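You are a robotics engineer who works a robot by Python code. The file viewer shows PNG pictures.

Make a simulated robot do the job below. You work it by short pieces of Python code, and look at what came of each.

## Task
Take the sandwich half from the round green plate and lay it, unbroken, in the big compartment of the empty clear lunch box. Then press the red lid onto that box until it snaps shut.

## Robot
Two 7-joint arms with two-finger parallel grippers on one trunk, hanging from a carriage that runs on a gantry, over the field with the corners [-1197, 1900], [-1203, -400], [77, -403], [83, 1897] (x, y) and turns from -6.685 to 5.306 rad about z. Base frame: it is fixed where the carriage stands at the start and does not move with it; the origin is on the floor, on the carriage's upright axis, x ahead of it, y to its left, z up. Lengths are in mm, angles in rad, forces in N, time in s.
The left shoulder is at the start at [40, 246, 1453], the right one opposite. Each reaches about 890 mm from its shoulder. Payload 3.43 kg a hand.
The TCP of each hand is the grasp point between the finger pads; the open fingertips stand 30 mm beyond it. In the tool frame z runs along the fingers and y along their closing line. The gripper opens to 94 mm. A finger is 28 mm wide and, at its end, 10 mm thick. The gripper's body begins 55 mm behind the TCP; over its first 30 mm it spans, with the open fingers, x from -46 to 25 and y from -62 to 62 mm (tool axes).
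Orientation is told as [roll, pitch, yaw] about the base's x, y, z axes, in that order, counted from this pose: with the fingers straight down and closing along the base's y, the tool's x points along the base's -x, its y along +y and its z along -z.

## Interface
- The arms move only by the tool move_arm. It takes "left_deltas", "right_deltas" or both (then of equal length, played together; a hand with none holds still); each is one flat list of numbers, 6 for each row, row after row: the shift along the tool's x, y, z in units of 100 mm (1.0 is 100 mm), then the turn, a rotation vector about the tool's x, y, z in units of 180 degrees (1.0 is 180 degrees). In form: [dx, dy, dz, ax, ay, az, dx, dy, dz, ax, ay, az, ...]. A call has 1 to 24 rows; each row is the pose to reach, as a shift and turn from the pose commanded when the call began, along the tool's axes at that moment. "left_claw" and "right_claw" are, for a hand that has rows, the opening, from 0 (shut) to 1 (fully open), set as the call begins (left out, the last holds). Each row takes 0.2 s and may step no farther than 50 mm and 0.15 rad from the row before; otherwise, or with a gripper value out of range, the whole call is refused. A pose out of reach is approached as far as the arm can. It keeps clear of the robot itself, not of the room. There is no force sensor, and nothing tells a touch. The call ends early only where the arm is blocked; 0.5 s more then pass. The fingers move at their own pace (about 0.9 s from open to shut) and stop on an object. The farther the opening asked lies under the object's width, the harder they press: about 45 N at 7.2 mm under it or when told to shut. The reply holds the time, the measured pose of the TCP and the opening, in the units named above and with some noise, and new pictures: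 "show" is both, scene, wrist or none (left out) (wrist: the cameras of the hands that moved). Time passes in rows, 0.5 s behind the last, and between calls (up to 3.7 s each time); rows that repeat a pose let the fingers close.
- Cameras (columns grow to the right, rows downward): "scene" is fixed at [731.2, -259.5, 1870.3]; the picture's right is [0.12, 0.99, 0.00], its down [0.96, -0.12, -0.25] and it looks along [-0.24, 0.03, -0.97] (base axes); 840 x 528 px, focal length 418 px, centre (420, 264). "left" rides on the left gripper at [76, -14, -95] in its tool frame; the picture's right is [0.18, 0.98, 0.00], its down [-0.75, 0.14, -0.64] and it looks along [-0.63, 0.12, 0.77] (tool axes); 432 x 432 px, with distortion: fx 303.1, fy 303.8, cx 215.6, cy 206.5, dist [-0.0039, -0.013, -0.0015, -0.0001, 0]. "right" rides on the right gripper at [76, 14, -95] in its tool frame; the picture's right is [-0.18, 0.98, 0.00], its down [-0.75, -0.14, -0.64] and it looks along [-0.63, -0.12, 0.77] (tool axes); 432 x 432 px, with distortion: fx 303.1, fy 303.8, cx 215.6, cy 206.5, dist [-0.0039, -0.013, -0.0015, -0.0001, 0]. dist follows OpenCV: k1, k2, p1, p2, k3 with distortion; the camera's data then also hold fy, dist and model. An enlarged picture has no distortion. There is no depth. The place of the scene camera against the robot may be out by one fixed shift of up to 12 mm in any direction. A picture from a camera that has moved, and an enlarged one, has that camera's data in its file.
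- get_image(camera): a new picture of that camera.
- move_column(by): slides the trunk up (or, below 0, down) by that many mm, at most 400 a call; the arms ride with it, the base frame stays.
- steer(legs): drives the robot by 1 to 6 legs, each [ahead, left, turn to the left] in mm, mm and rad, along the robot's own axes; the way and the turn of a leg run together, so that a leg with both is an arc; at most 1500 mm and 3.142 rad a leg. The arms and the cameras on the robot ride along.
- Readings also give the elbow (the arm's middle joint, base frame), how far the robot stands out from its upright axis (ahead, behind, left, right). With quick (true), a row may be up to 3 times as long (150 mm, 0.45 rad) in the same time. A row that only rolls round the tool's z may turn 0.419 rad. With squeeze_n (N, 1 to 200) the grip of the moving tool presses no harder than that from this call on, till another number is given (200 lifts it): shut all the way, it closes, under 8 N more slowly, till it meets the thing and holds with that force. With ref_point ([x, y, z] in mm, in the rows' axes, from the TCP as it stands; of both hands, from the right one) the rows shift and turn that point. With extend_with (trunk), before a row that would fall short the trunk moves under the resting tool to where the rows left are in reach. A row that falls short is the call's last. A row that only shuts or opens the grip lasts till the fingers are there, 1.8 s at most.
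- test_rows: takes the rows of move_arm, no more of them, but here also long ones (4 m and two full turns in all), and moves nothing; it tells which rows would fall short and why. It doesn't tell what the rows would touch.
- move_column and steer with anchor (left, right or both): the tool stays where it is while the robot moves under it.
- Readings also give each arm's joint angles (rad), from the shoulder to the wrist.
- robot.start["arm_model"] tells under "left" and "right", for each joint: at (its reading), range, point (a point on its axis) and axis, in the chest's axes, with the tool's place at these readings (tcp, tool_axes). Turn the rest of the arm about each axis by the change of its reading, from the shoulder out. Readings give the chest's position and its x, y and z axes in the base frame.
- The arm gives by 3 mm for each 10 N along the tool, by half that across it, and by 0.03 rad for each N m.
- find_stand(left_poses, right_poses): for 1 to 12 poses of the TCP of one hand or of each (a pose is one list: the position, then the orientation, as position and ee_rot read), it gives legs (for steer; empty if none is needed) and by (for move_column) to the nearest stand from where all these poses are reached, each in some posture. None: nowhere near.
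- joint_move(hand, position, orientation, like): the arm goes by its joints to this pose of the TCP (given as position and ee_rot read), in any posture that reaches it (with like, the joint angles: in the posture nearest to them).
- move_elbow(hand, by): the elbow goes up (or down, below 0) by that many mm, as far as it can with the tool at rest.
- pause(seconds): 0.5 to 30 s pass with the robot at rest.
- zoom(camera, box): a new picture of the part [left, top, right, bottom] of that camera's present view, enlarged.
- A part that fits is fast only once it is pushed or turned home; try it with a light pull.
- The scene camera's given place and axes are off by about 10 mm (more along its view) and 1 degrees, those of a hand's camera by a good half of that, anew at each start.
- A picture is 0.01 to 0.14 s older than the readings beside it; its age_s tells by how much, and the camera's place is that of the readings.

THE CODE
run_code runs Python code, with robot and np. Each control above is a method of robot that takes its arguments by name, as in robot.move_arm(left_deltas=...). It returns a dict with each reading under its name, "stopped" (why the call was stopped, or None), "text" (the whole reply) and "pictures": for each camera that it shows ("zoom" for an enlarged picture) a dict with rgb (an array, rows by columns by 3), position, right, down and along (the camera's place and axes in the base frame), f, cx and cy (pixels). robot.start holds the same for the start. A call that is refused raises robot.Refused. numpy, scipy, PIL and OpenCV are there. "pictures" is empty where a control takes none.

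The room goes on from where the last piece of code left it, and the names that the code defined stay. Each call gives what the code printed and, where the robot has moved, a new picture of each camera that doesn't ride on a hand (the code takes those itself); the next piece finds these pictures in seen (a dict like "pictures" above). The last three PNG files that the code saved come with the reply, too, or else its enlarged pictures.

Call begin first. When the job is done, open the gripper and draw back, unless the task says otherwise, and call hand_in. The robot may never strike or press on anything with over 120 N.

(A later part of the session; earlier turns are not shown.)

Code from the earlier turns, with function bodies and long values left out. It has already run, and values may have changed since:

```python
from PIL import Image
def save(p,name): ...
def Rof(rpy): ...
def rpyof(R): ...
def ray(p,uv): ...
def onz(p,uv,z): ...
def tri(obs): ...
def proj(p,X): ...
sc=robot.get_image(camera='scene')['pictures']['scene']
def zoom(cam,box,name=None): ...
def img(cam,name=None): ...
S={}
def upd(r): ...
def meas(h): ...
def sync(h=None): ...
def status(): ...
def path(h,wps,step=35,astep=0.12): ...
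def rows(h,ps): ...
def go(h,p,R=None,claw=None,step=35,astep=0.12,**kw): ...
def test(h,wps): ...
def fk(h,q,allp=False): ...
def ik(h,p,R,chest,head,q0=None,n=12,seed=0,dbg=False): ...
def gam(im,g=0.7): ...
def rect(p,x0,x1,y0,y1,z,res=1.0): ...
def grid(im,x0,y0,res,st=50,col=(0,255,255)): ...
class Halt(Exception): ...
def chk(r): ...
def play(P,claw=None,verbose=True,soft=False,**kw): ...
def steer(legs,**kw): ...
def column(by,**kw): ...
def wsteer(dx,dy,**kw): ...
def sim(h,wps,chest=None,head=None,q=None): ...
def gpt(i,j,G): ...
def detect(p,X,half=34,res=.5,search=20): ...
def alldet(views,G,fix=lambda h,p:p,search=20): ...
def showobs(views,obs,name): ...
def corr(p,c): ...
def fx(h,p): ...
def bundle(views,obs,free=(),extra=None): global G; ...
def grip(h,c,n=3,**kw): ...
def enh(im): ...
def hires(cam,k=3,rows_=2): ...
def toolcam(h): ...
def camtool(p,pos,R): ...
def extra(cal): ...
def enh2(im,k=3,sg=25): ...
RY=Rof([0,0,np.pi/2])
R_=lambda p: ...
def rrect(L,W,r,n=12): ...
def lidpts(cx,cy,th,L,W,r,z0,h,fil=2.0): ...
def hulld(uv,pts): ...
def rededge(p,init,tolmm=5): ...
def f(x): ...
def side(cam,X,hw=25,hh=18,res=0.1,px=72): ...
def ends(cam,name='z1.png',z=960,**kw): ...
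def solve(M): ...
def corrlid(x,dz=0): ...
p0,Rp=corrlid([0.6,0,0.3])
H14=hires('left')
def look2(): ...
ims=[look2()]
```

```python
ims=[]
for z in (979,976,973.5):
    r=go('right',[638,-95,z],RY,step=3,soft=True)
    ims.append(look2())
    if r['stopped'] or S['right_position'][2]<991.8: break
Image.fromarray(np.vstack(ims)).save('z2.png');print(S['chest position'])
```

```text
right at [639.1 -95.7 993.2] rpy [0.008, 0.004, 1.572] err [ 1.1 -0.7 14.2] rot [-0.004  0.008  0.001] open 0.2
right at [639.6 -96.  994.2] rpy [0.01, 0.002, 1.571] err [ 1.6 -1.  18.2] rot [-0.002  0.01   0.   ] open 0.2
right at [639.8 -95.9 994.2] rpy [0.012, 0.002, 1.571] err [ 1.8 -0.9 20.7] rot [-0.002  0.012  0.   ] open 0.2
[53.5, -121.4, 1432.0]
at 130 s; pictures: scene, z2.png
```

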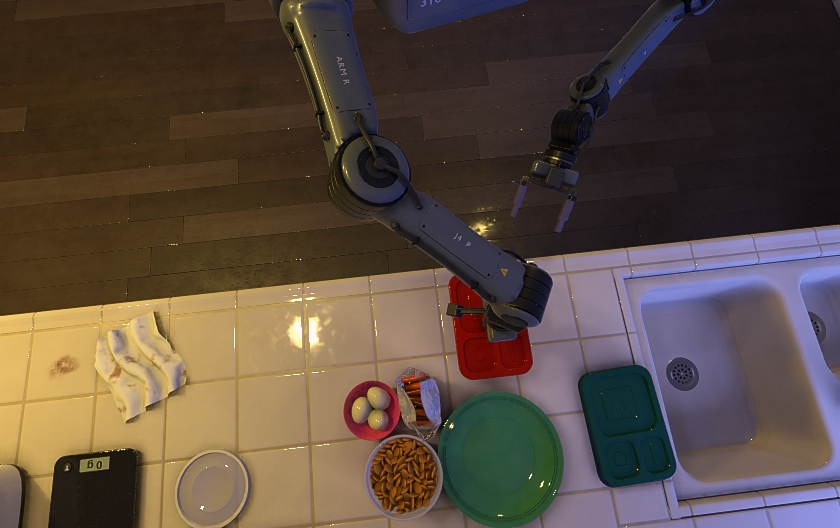

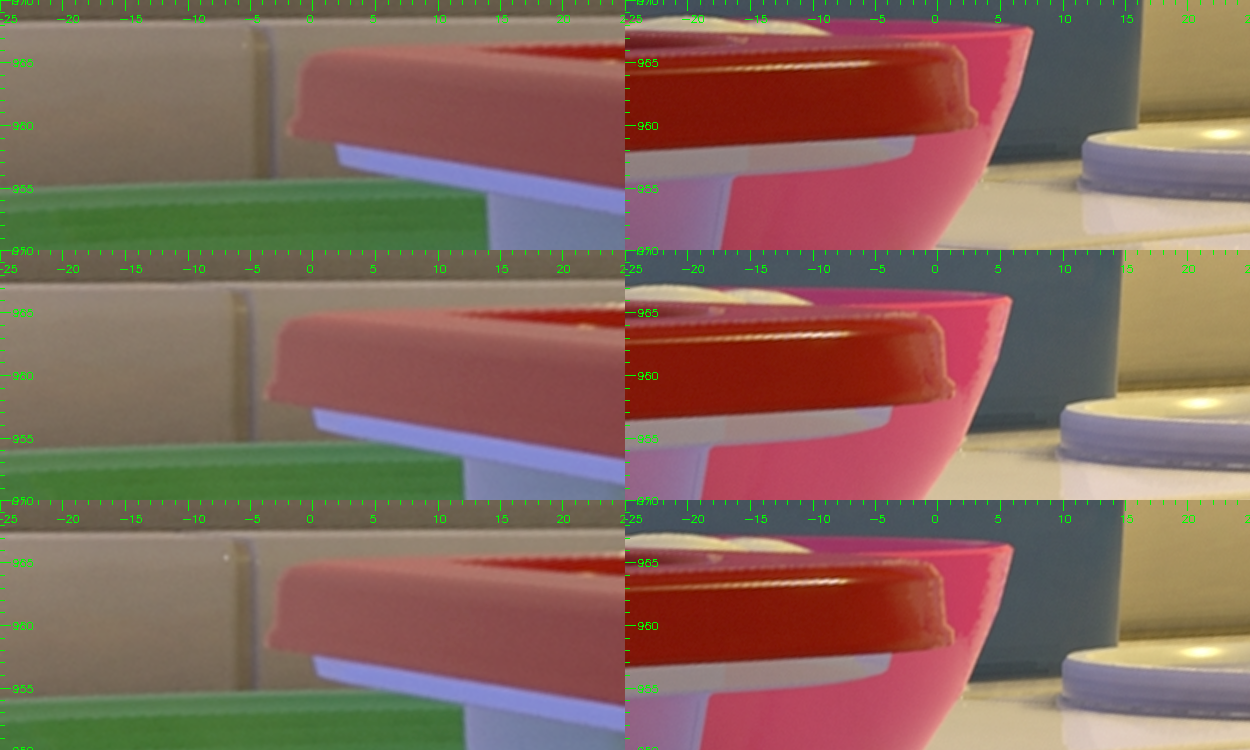

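```python
go('right',[638,-95,1010],RY,step=6)
grip('right',0.2,n=2)
go('right',[p0[0],p0[1],1008],Rp,step=12)
go('right',[p0[0],p0[1],993.5],Rp,step=4)
grip('right',0.0,n=6,squeeze_n=20)
ims=[look2()]
go('right',[p0[0],p0[1],1000],Rp,step=2)
ims.append(look2())
Image.fromarray(np.vstack(ims)).save('z2.png')
H15=hires('left');Image.fromarray(gam(H15['rgb'],.85)[::-1,::-1]).save('z1.png')
```

```text
right at [ 636.8  -95.3 1007.6] rpy [0.002, 0.002, 1.572] err [-1.2 -0.3 -2.4] rot [-0.002  0.002  0.001] open 0.2
right at [ 636.9  -95.3 1007.8] rpy [0.002, 0.002, 1.572] err [-1.1 -0.3 -2.2] rot [-0.002  0.002  0.001] open 18.9
right at [ 663.3 -127.9 1008. ] rpy [0.002, 0.0, 1.562] err [0.133 0.002 0.   ] rot [ 0.     0.002 -0.002] open 18.9
right at [ 662.8 -127.8  993.6] rpy [0.002, 0.002, 1.562] err [-0.367  0.102  0.1  ] rot [-0.002  0.002 -0.002] open 18.9
right at [ 664.  -127.5  994. ] rpy [-0.002, 0.0, 1.564] err [0.833 0.402 0.5  ] rot [-0.    -0.002  0.   ] open 10.3
right at [ 662.2 -128.5  999. ] rpy [-0.002, 0.002, 1.564] err [-0.967 -0.598 -1.   ] rot [-0.002 -0.002  0.   ] open 10.3
at 139 s; pictures: scene, z2.png, z1.png
```

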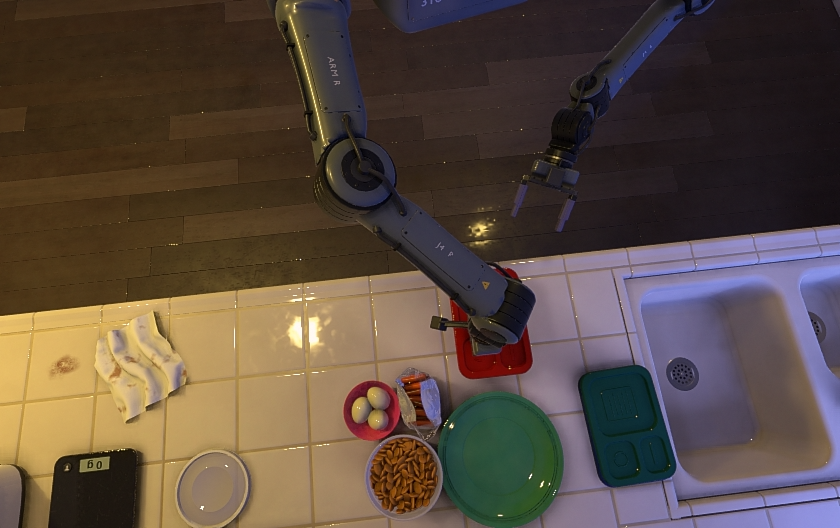

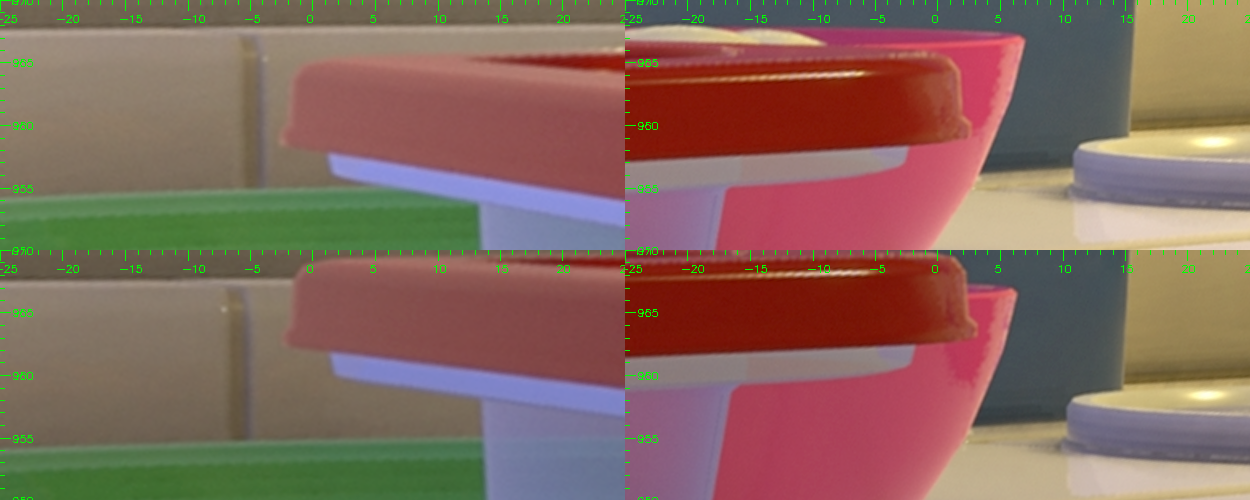

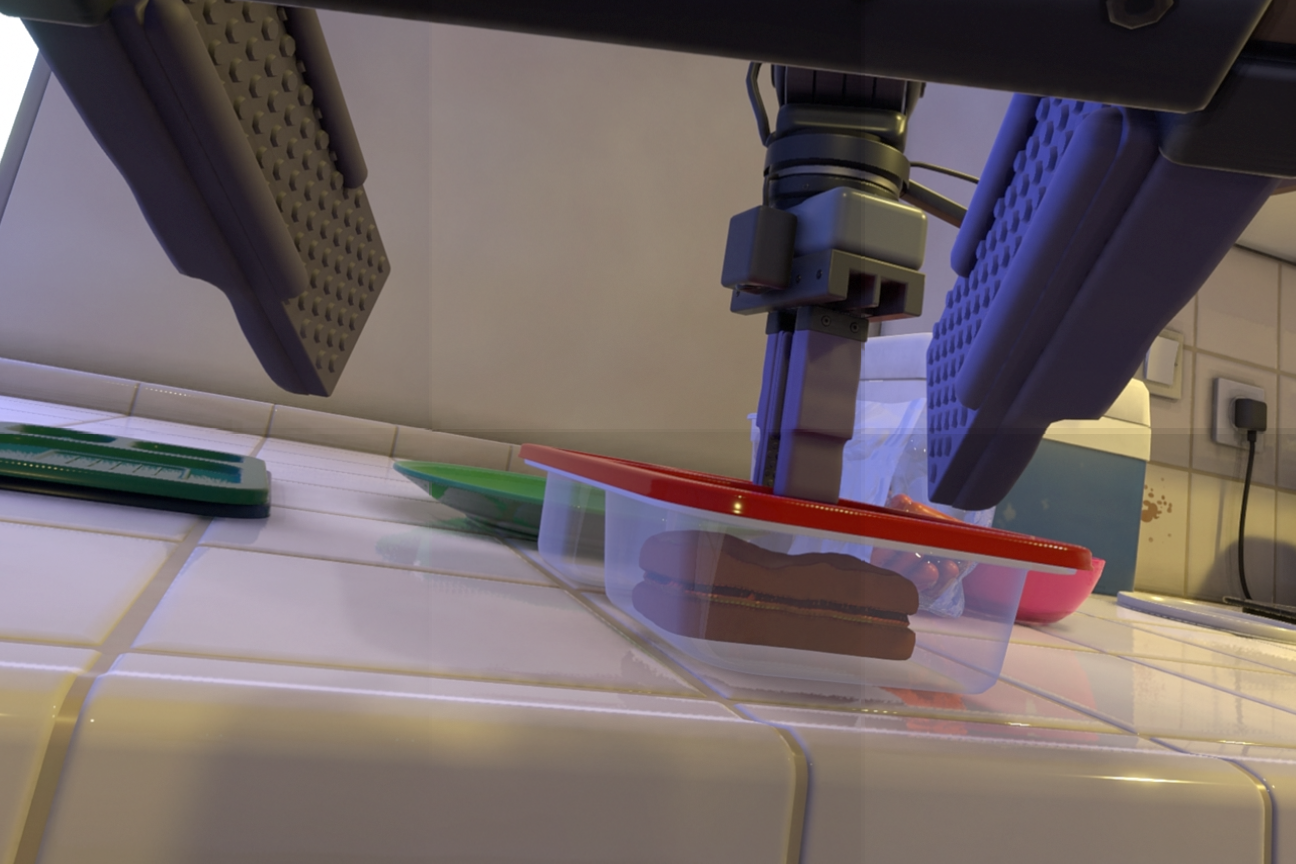

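```python
go('right',[p0[0],p0[1],993.5],Rp,step=2)
grip('right',0.2,n=3)
go('right',[p0[0],p0[1],1030],Rp,step=10)
W=[([620,-140,1100],RY),([590,-480,1130],RY)]
qs=sim('right',W);test('right',W)
play({'right':path('right',W[:1])})
play({'right':path('right',W[1:])},claw={'right':1.0},squeeze_n=200)
ends('left','z2.png',res=0.08,hh=10)
H16=hires('left');Image.fromarray(gam(H16['rgb'],.85)[::-1,::-1]).save('z1.png')
sc2=img('scene')
Image.fromarray(np.vstack([gam(sc['rgb'])[240:],gam(sc2['rgb'])[240:],np.clip(3*np.abs(sc['rgb'].astype(int)-sc2['rgb']),0,255).astype(np.uint8)[240:]])).save('z3.png')
```

```text
right at [ 663.5 -128.7  994. ] rpy [-0.002, 0.002, 1.564] err [ 0.333 -0.798  0.5  ] rot [-0.002 -0.002  0.   ] open 10.3
right at [ 665.  -129.8  993.7] rpy [-0.002, 0.0, 1.564] err [ 1.833 -1.898  0.2  ] rot [-0.    -0.002  0.   ] open 19.4
right at [ 661.9 -127.4 1029.7] rpy [-0.002, 0.002, 1.564] err [-1.267  0.502 -0.3  ] rot [-0.002 -0.002  0.   ] open 19.3
qmin [ 1.521  0.251 -1.932  1.082 -1.391  0.049  0.666] 
qmax [ 1.772  1.206 -1.841  1.711 -1.233  0.121  1.203] 
qend [ 1.772  1.206 -1.932  1.676 -1.391  0.053  0.666] res 1.4651907533536018e-09
every row is in reach
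right at [ 617.4 -139.5 1097.3] rpy [-0.005, 0.004, 1.575] err [-2.6  0.5 -2.7] rot [-0.004 -0.005  0.004] open 19.3
right at [ 590.9 -479.4 1131. ] rpy [-0.001, -0.003, 1.572] err [0.9 0.6 1. ] rot [ 0.003 -0.001  0.001] open 94.1
point [731.581 -18.549] picture right = [-0.235 -0.972  0.   ] cam [291.427  87.903 976.652]
point [ 532.167 -162.8  ] picture right = [-0.721 -0.693  0.   ] cam [291.427  87.903 976.652]
at 146 s; pictures: scene, z2.png, z1.png, z3.png
```

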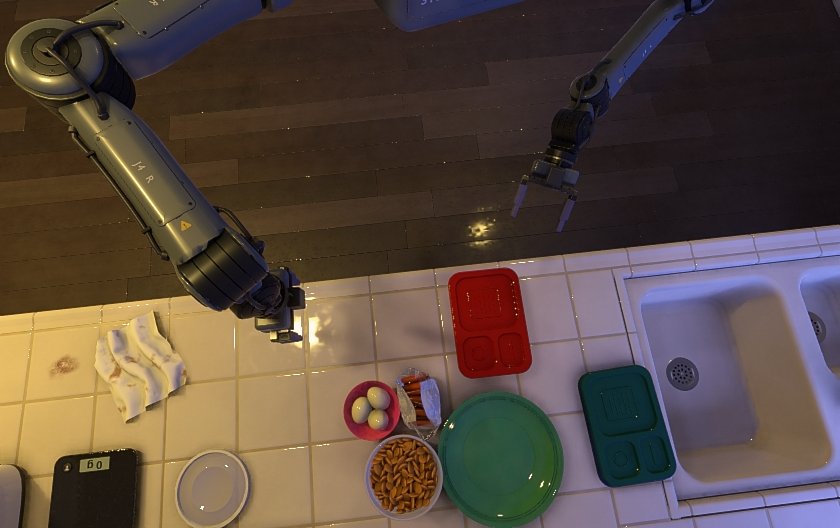

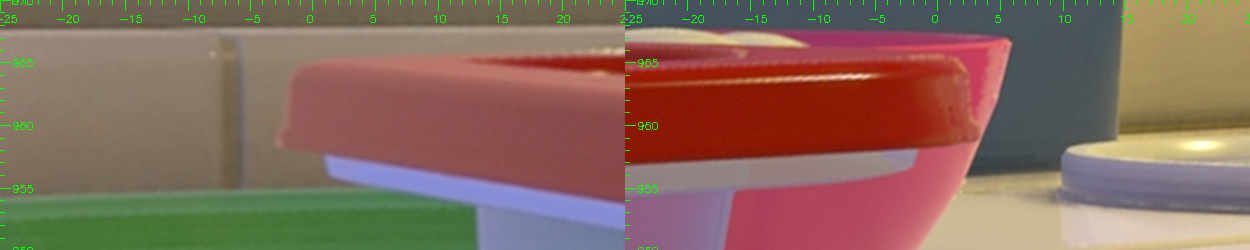

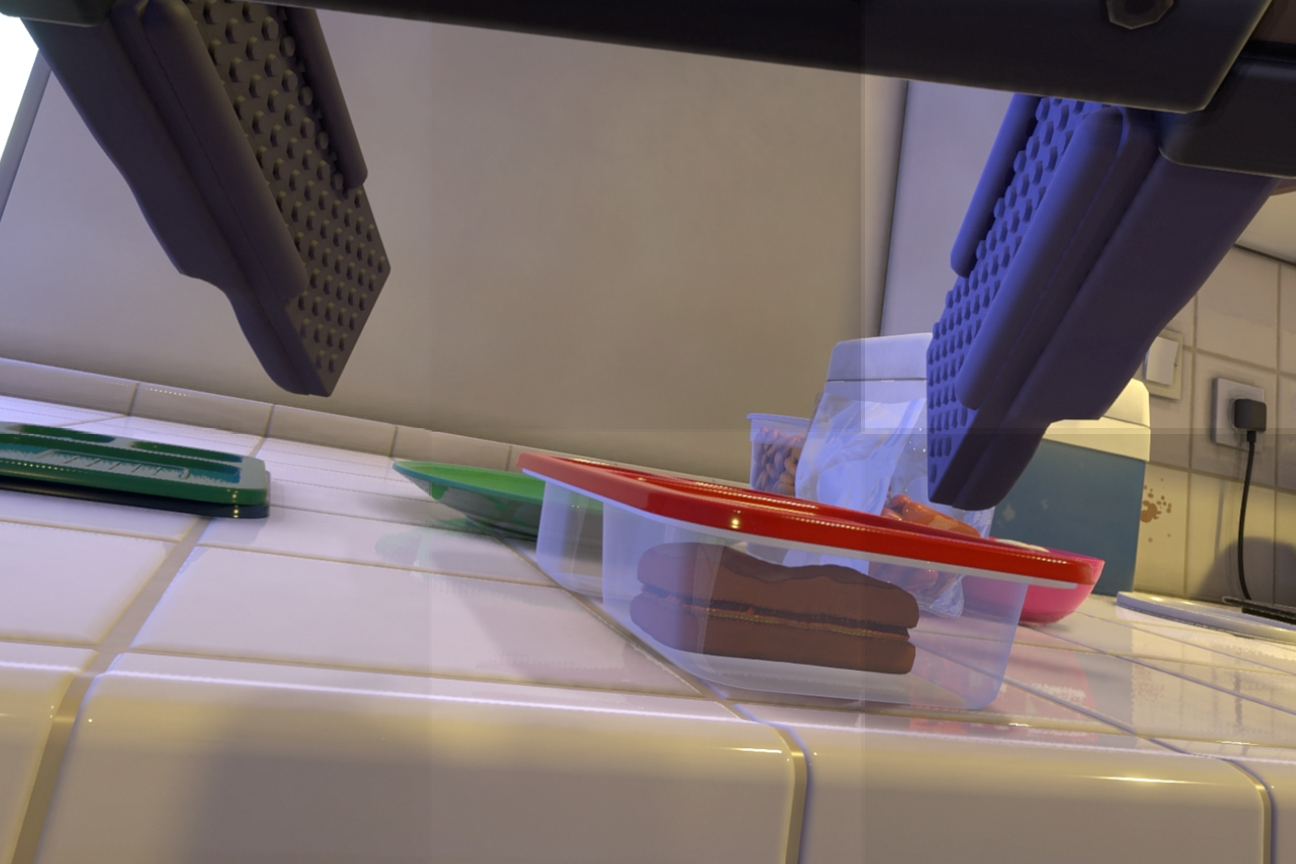

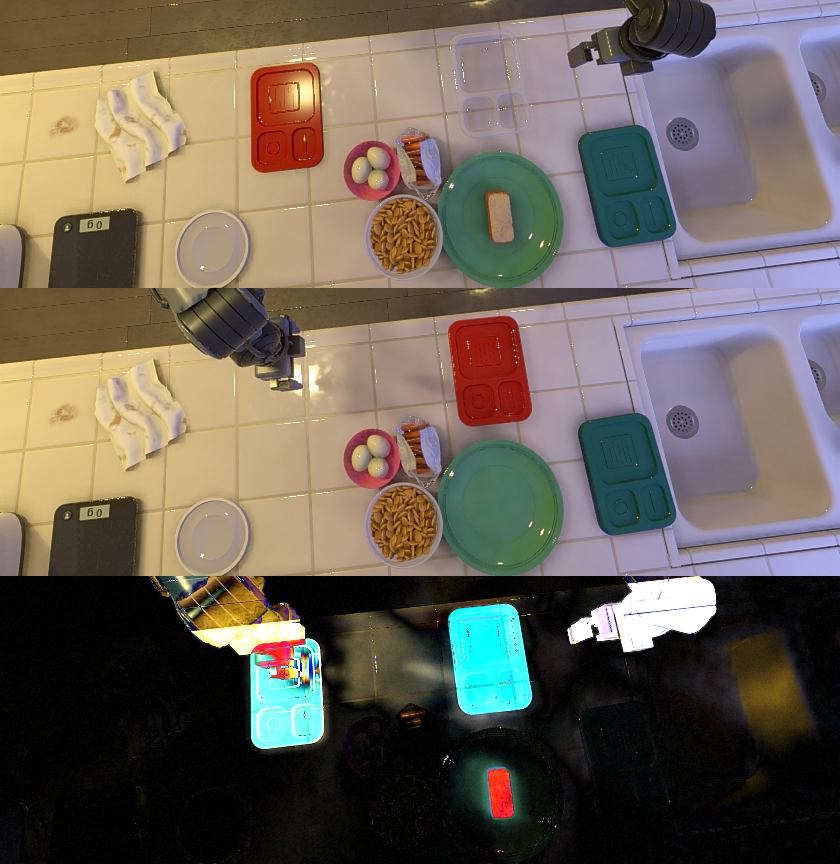

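```python
wsteer(-150,0);upd(robot.pause(seconds=2));status()
z=zoom('scene',[400,250,620,430],'z1.png')
```

```text
left [257.0, 48.9, 1002.8] [-0.004, -1.093, -0.452] open 93.9 q [0.117, 0.899, -1.143, 2.084, 0.297, -0.401, 0.583] elb [-121.6, 379.0, 1205.0]
right [440.1, -480.2, 1131.0] [-0.001, -0.001, 1.572] open 94.1 q [1.869, 1.19, -2.08, 1.689, -1.325, 0.08, 0.686] elb [200.3, -620.0, 1464.5]
base [-99.1, -120.2, 0.206] chest [-98.4, -121.1, 1434.7] t 149.7
at 150 s; pictures: scene, z1.png
```

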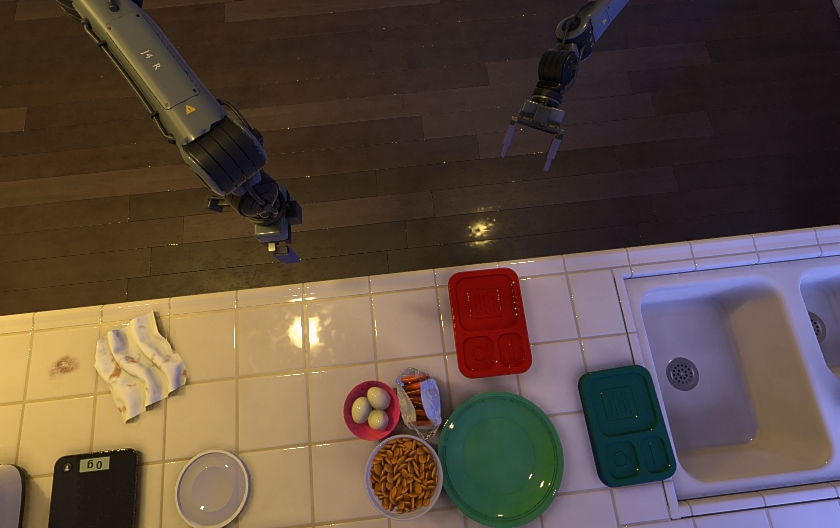

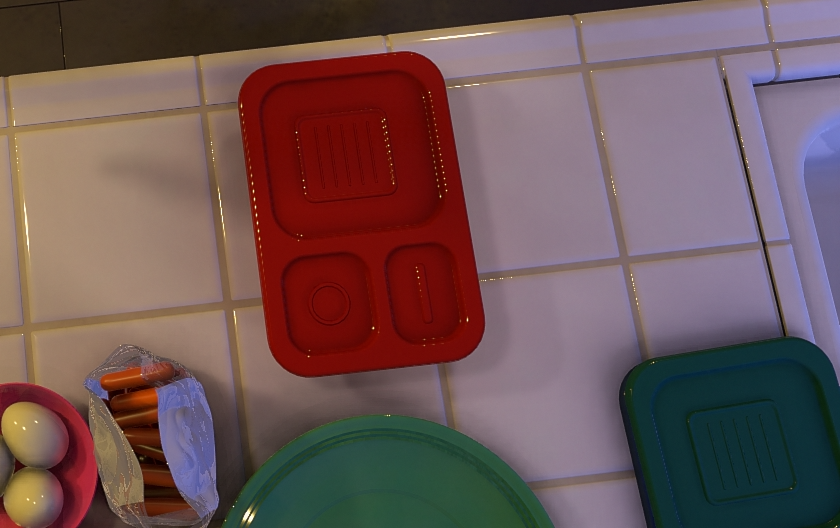

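Request:
hand_in()

```text
Handed in.
```

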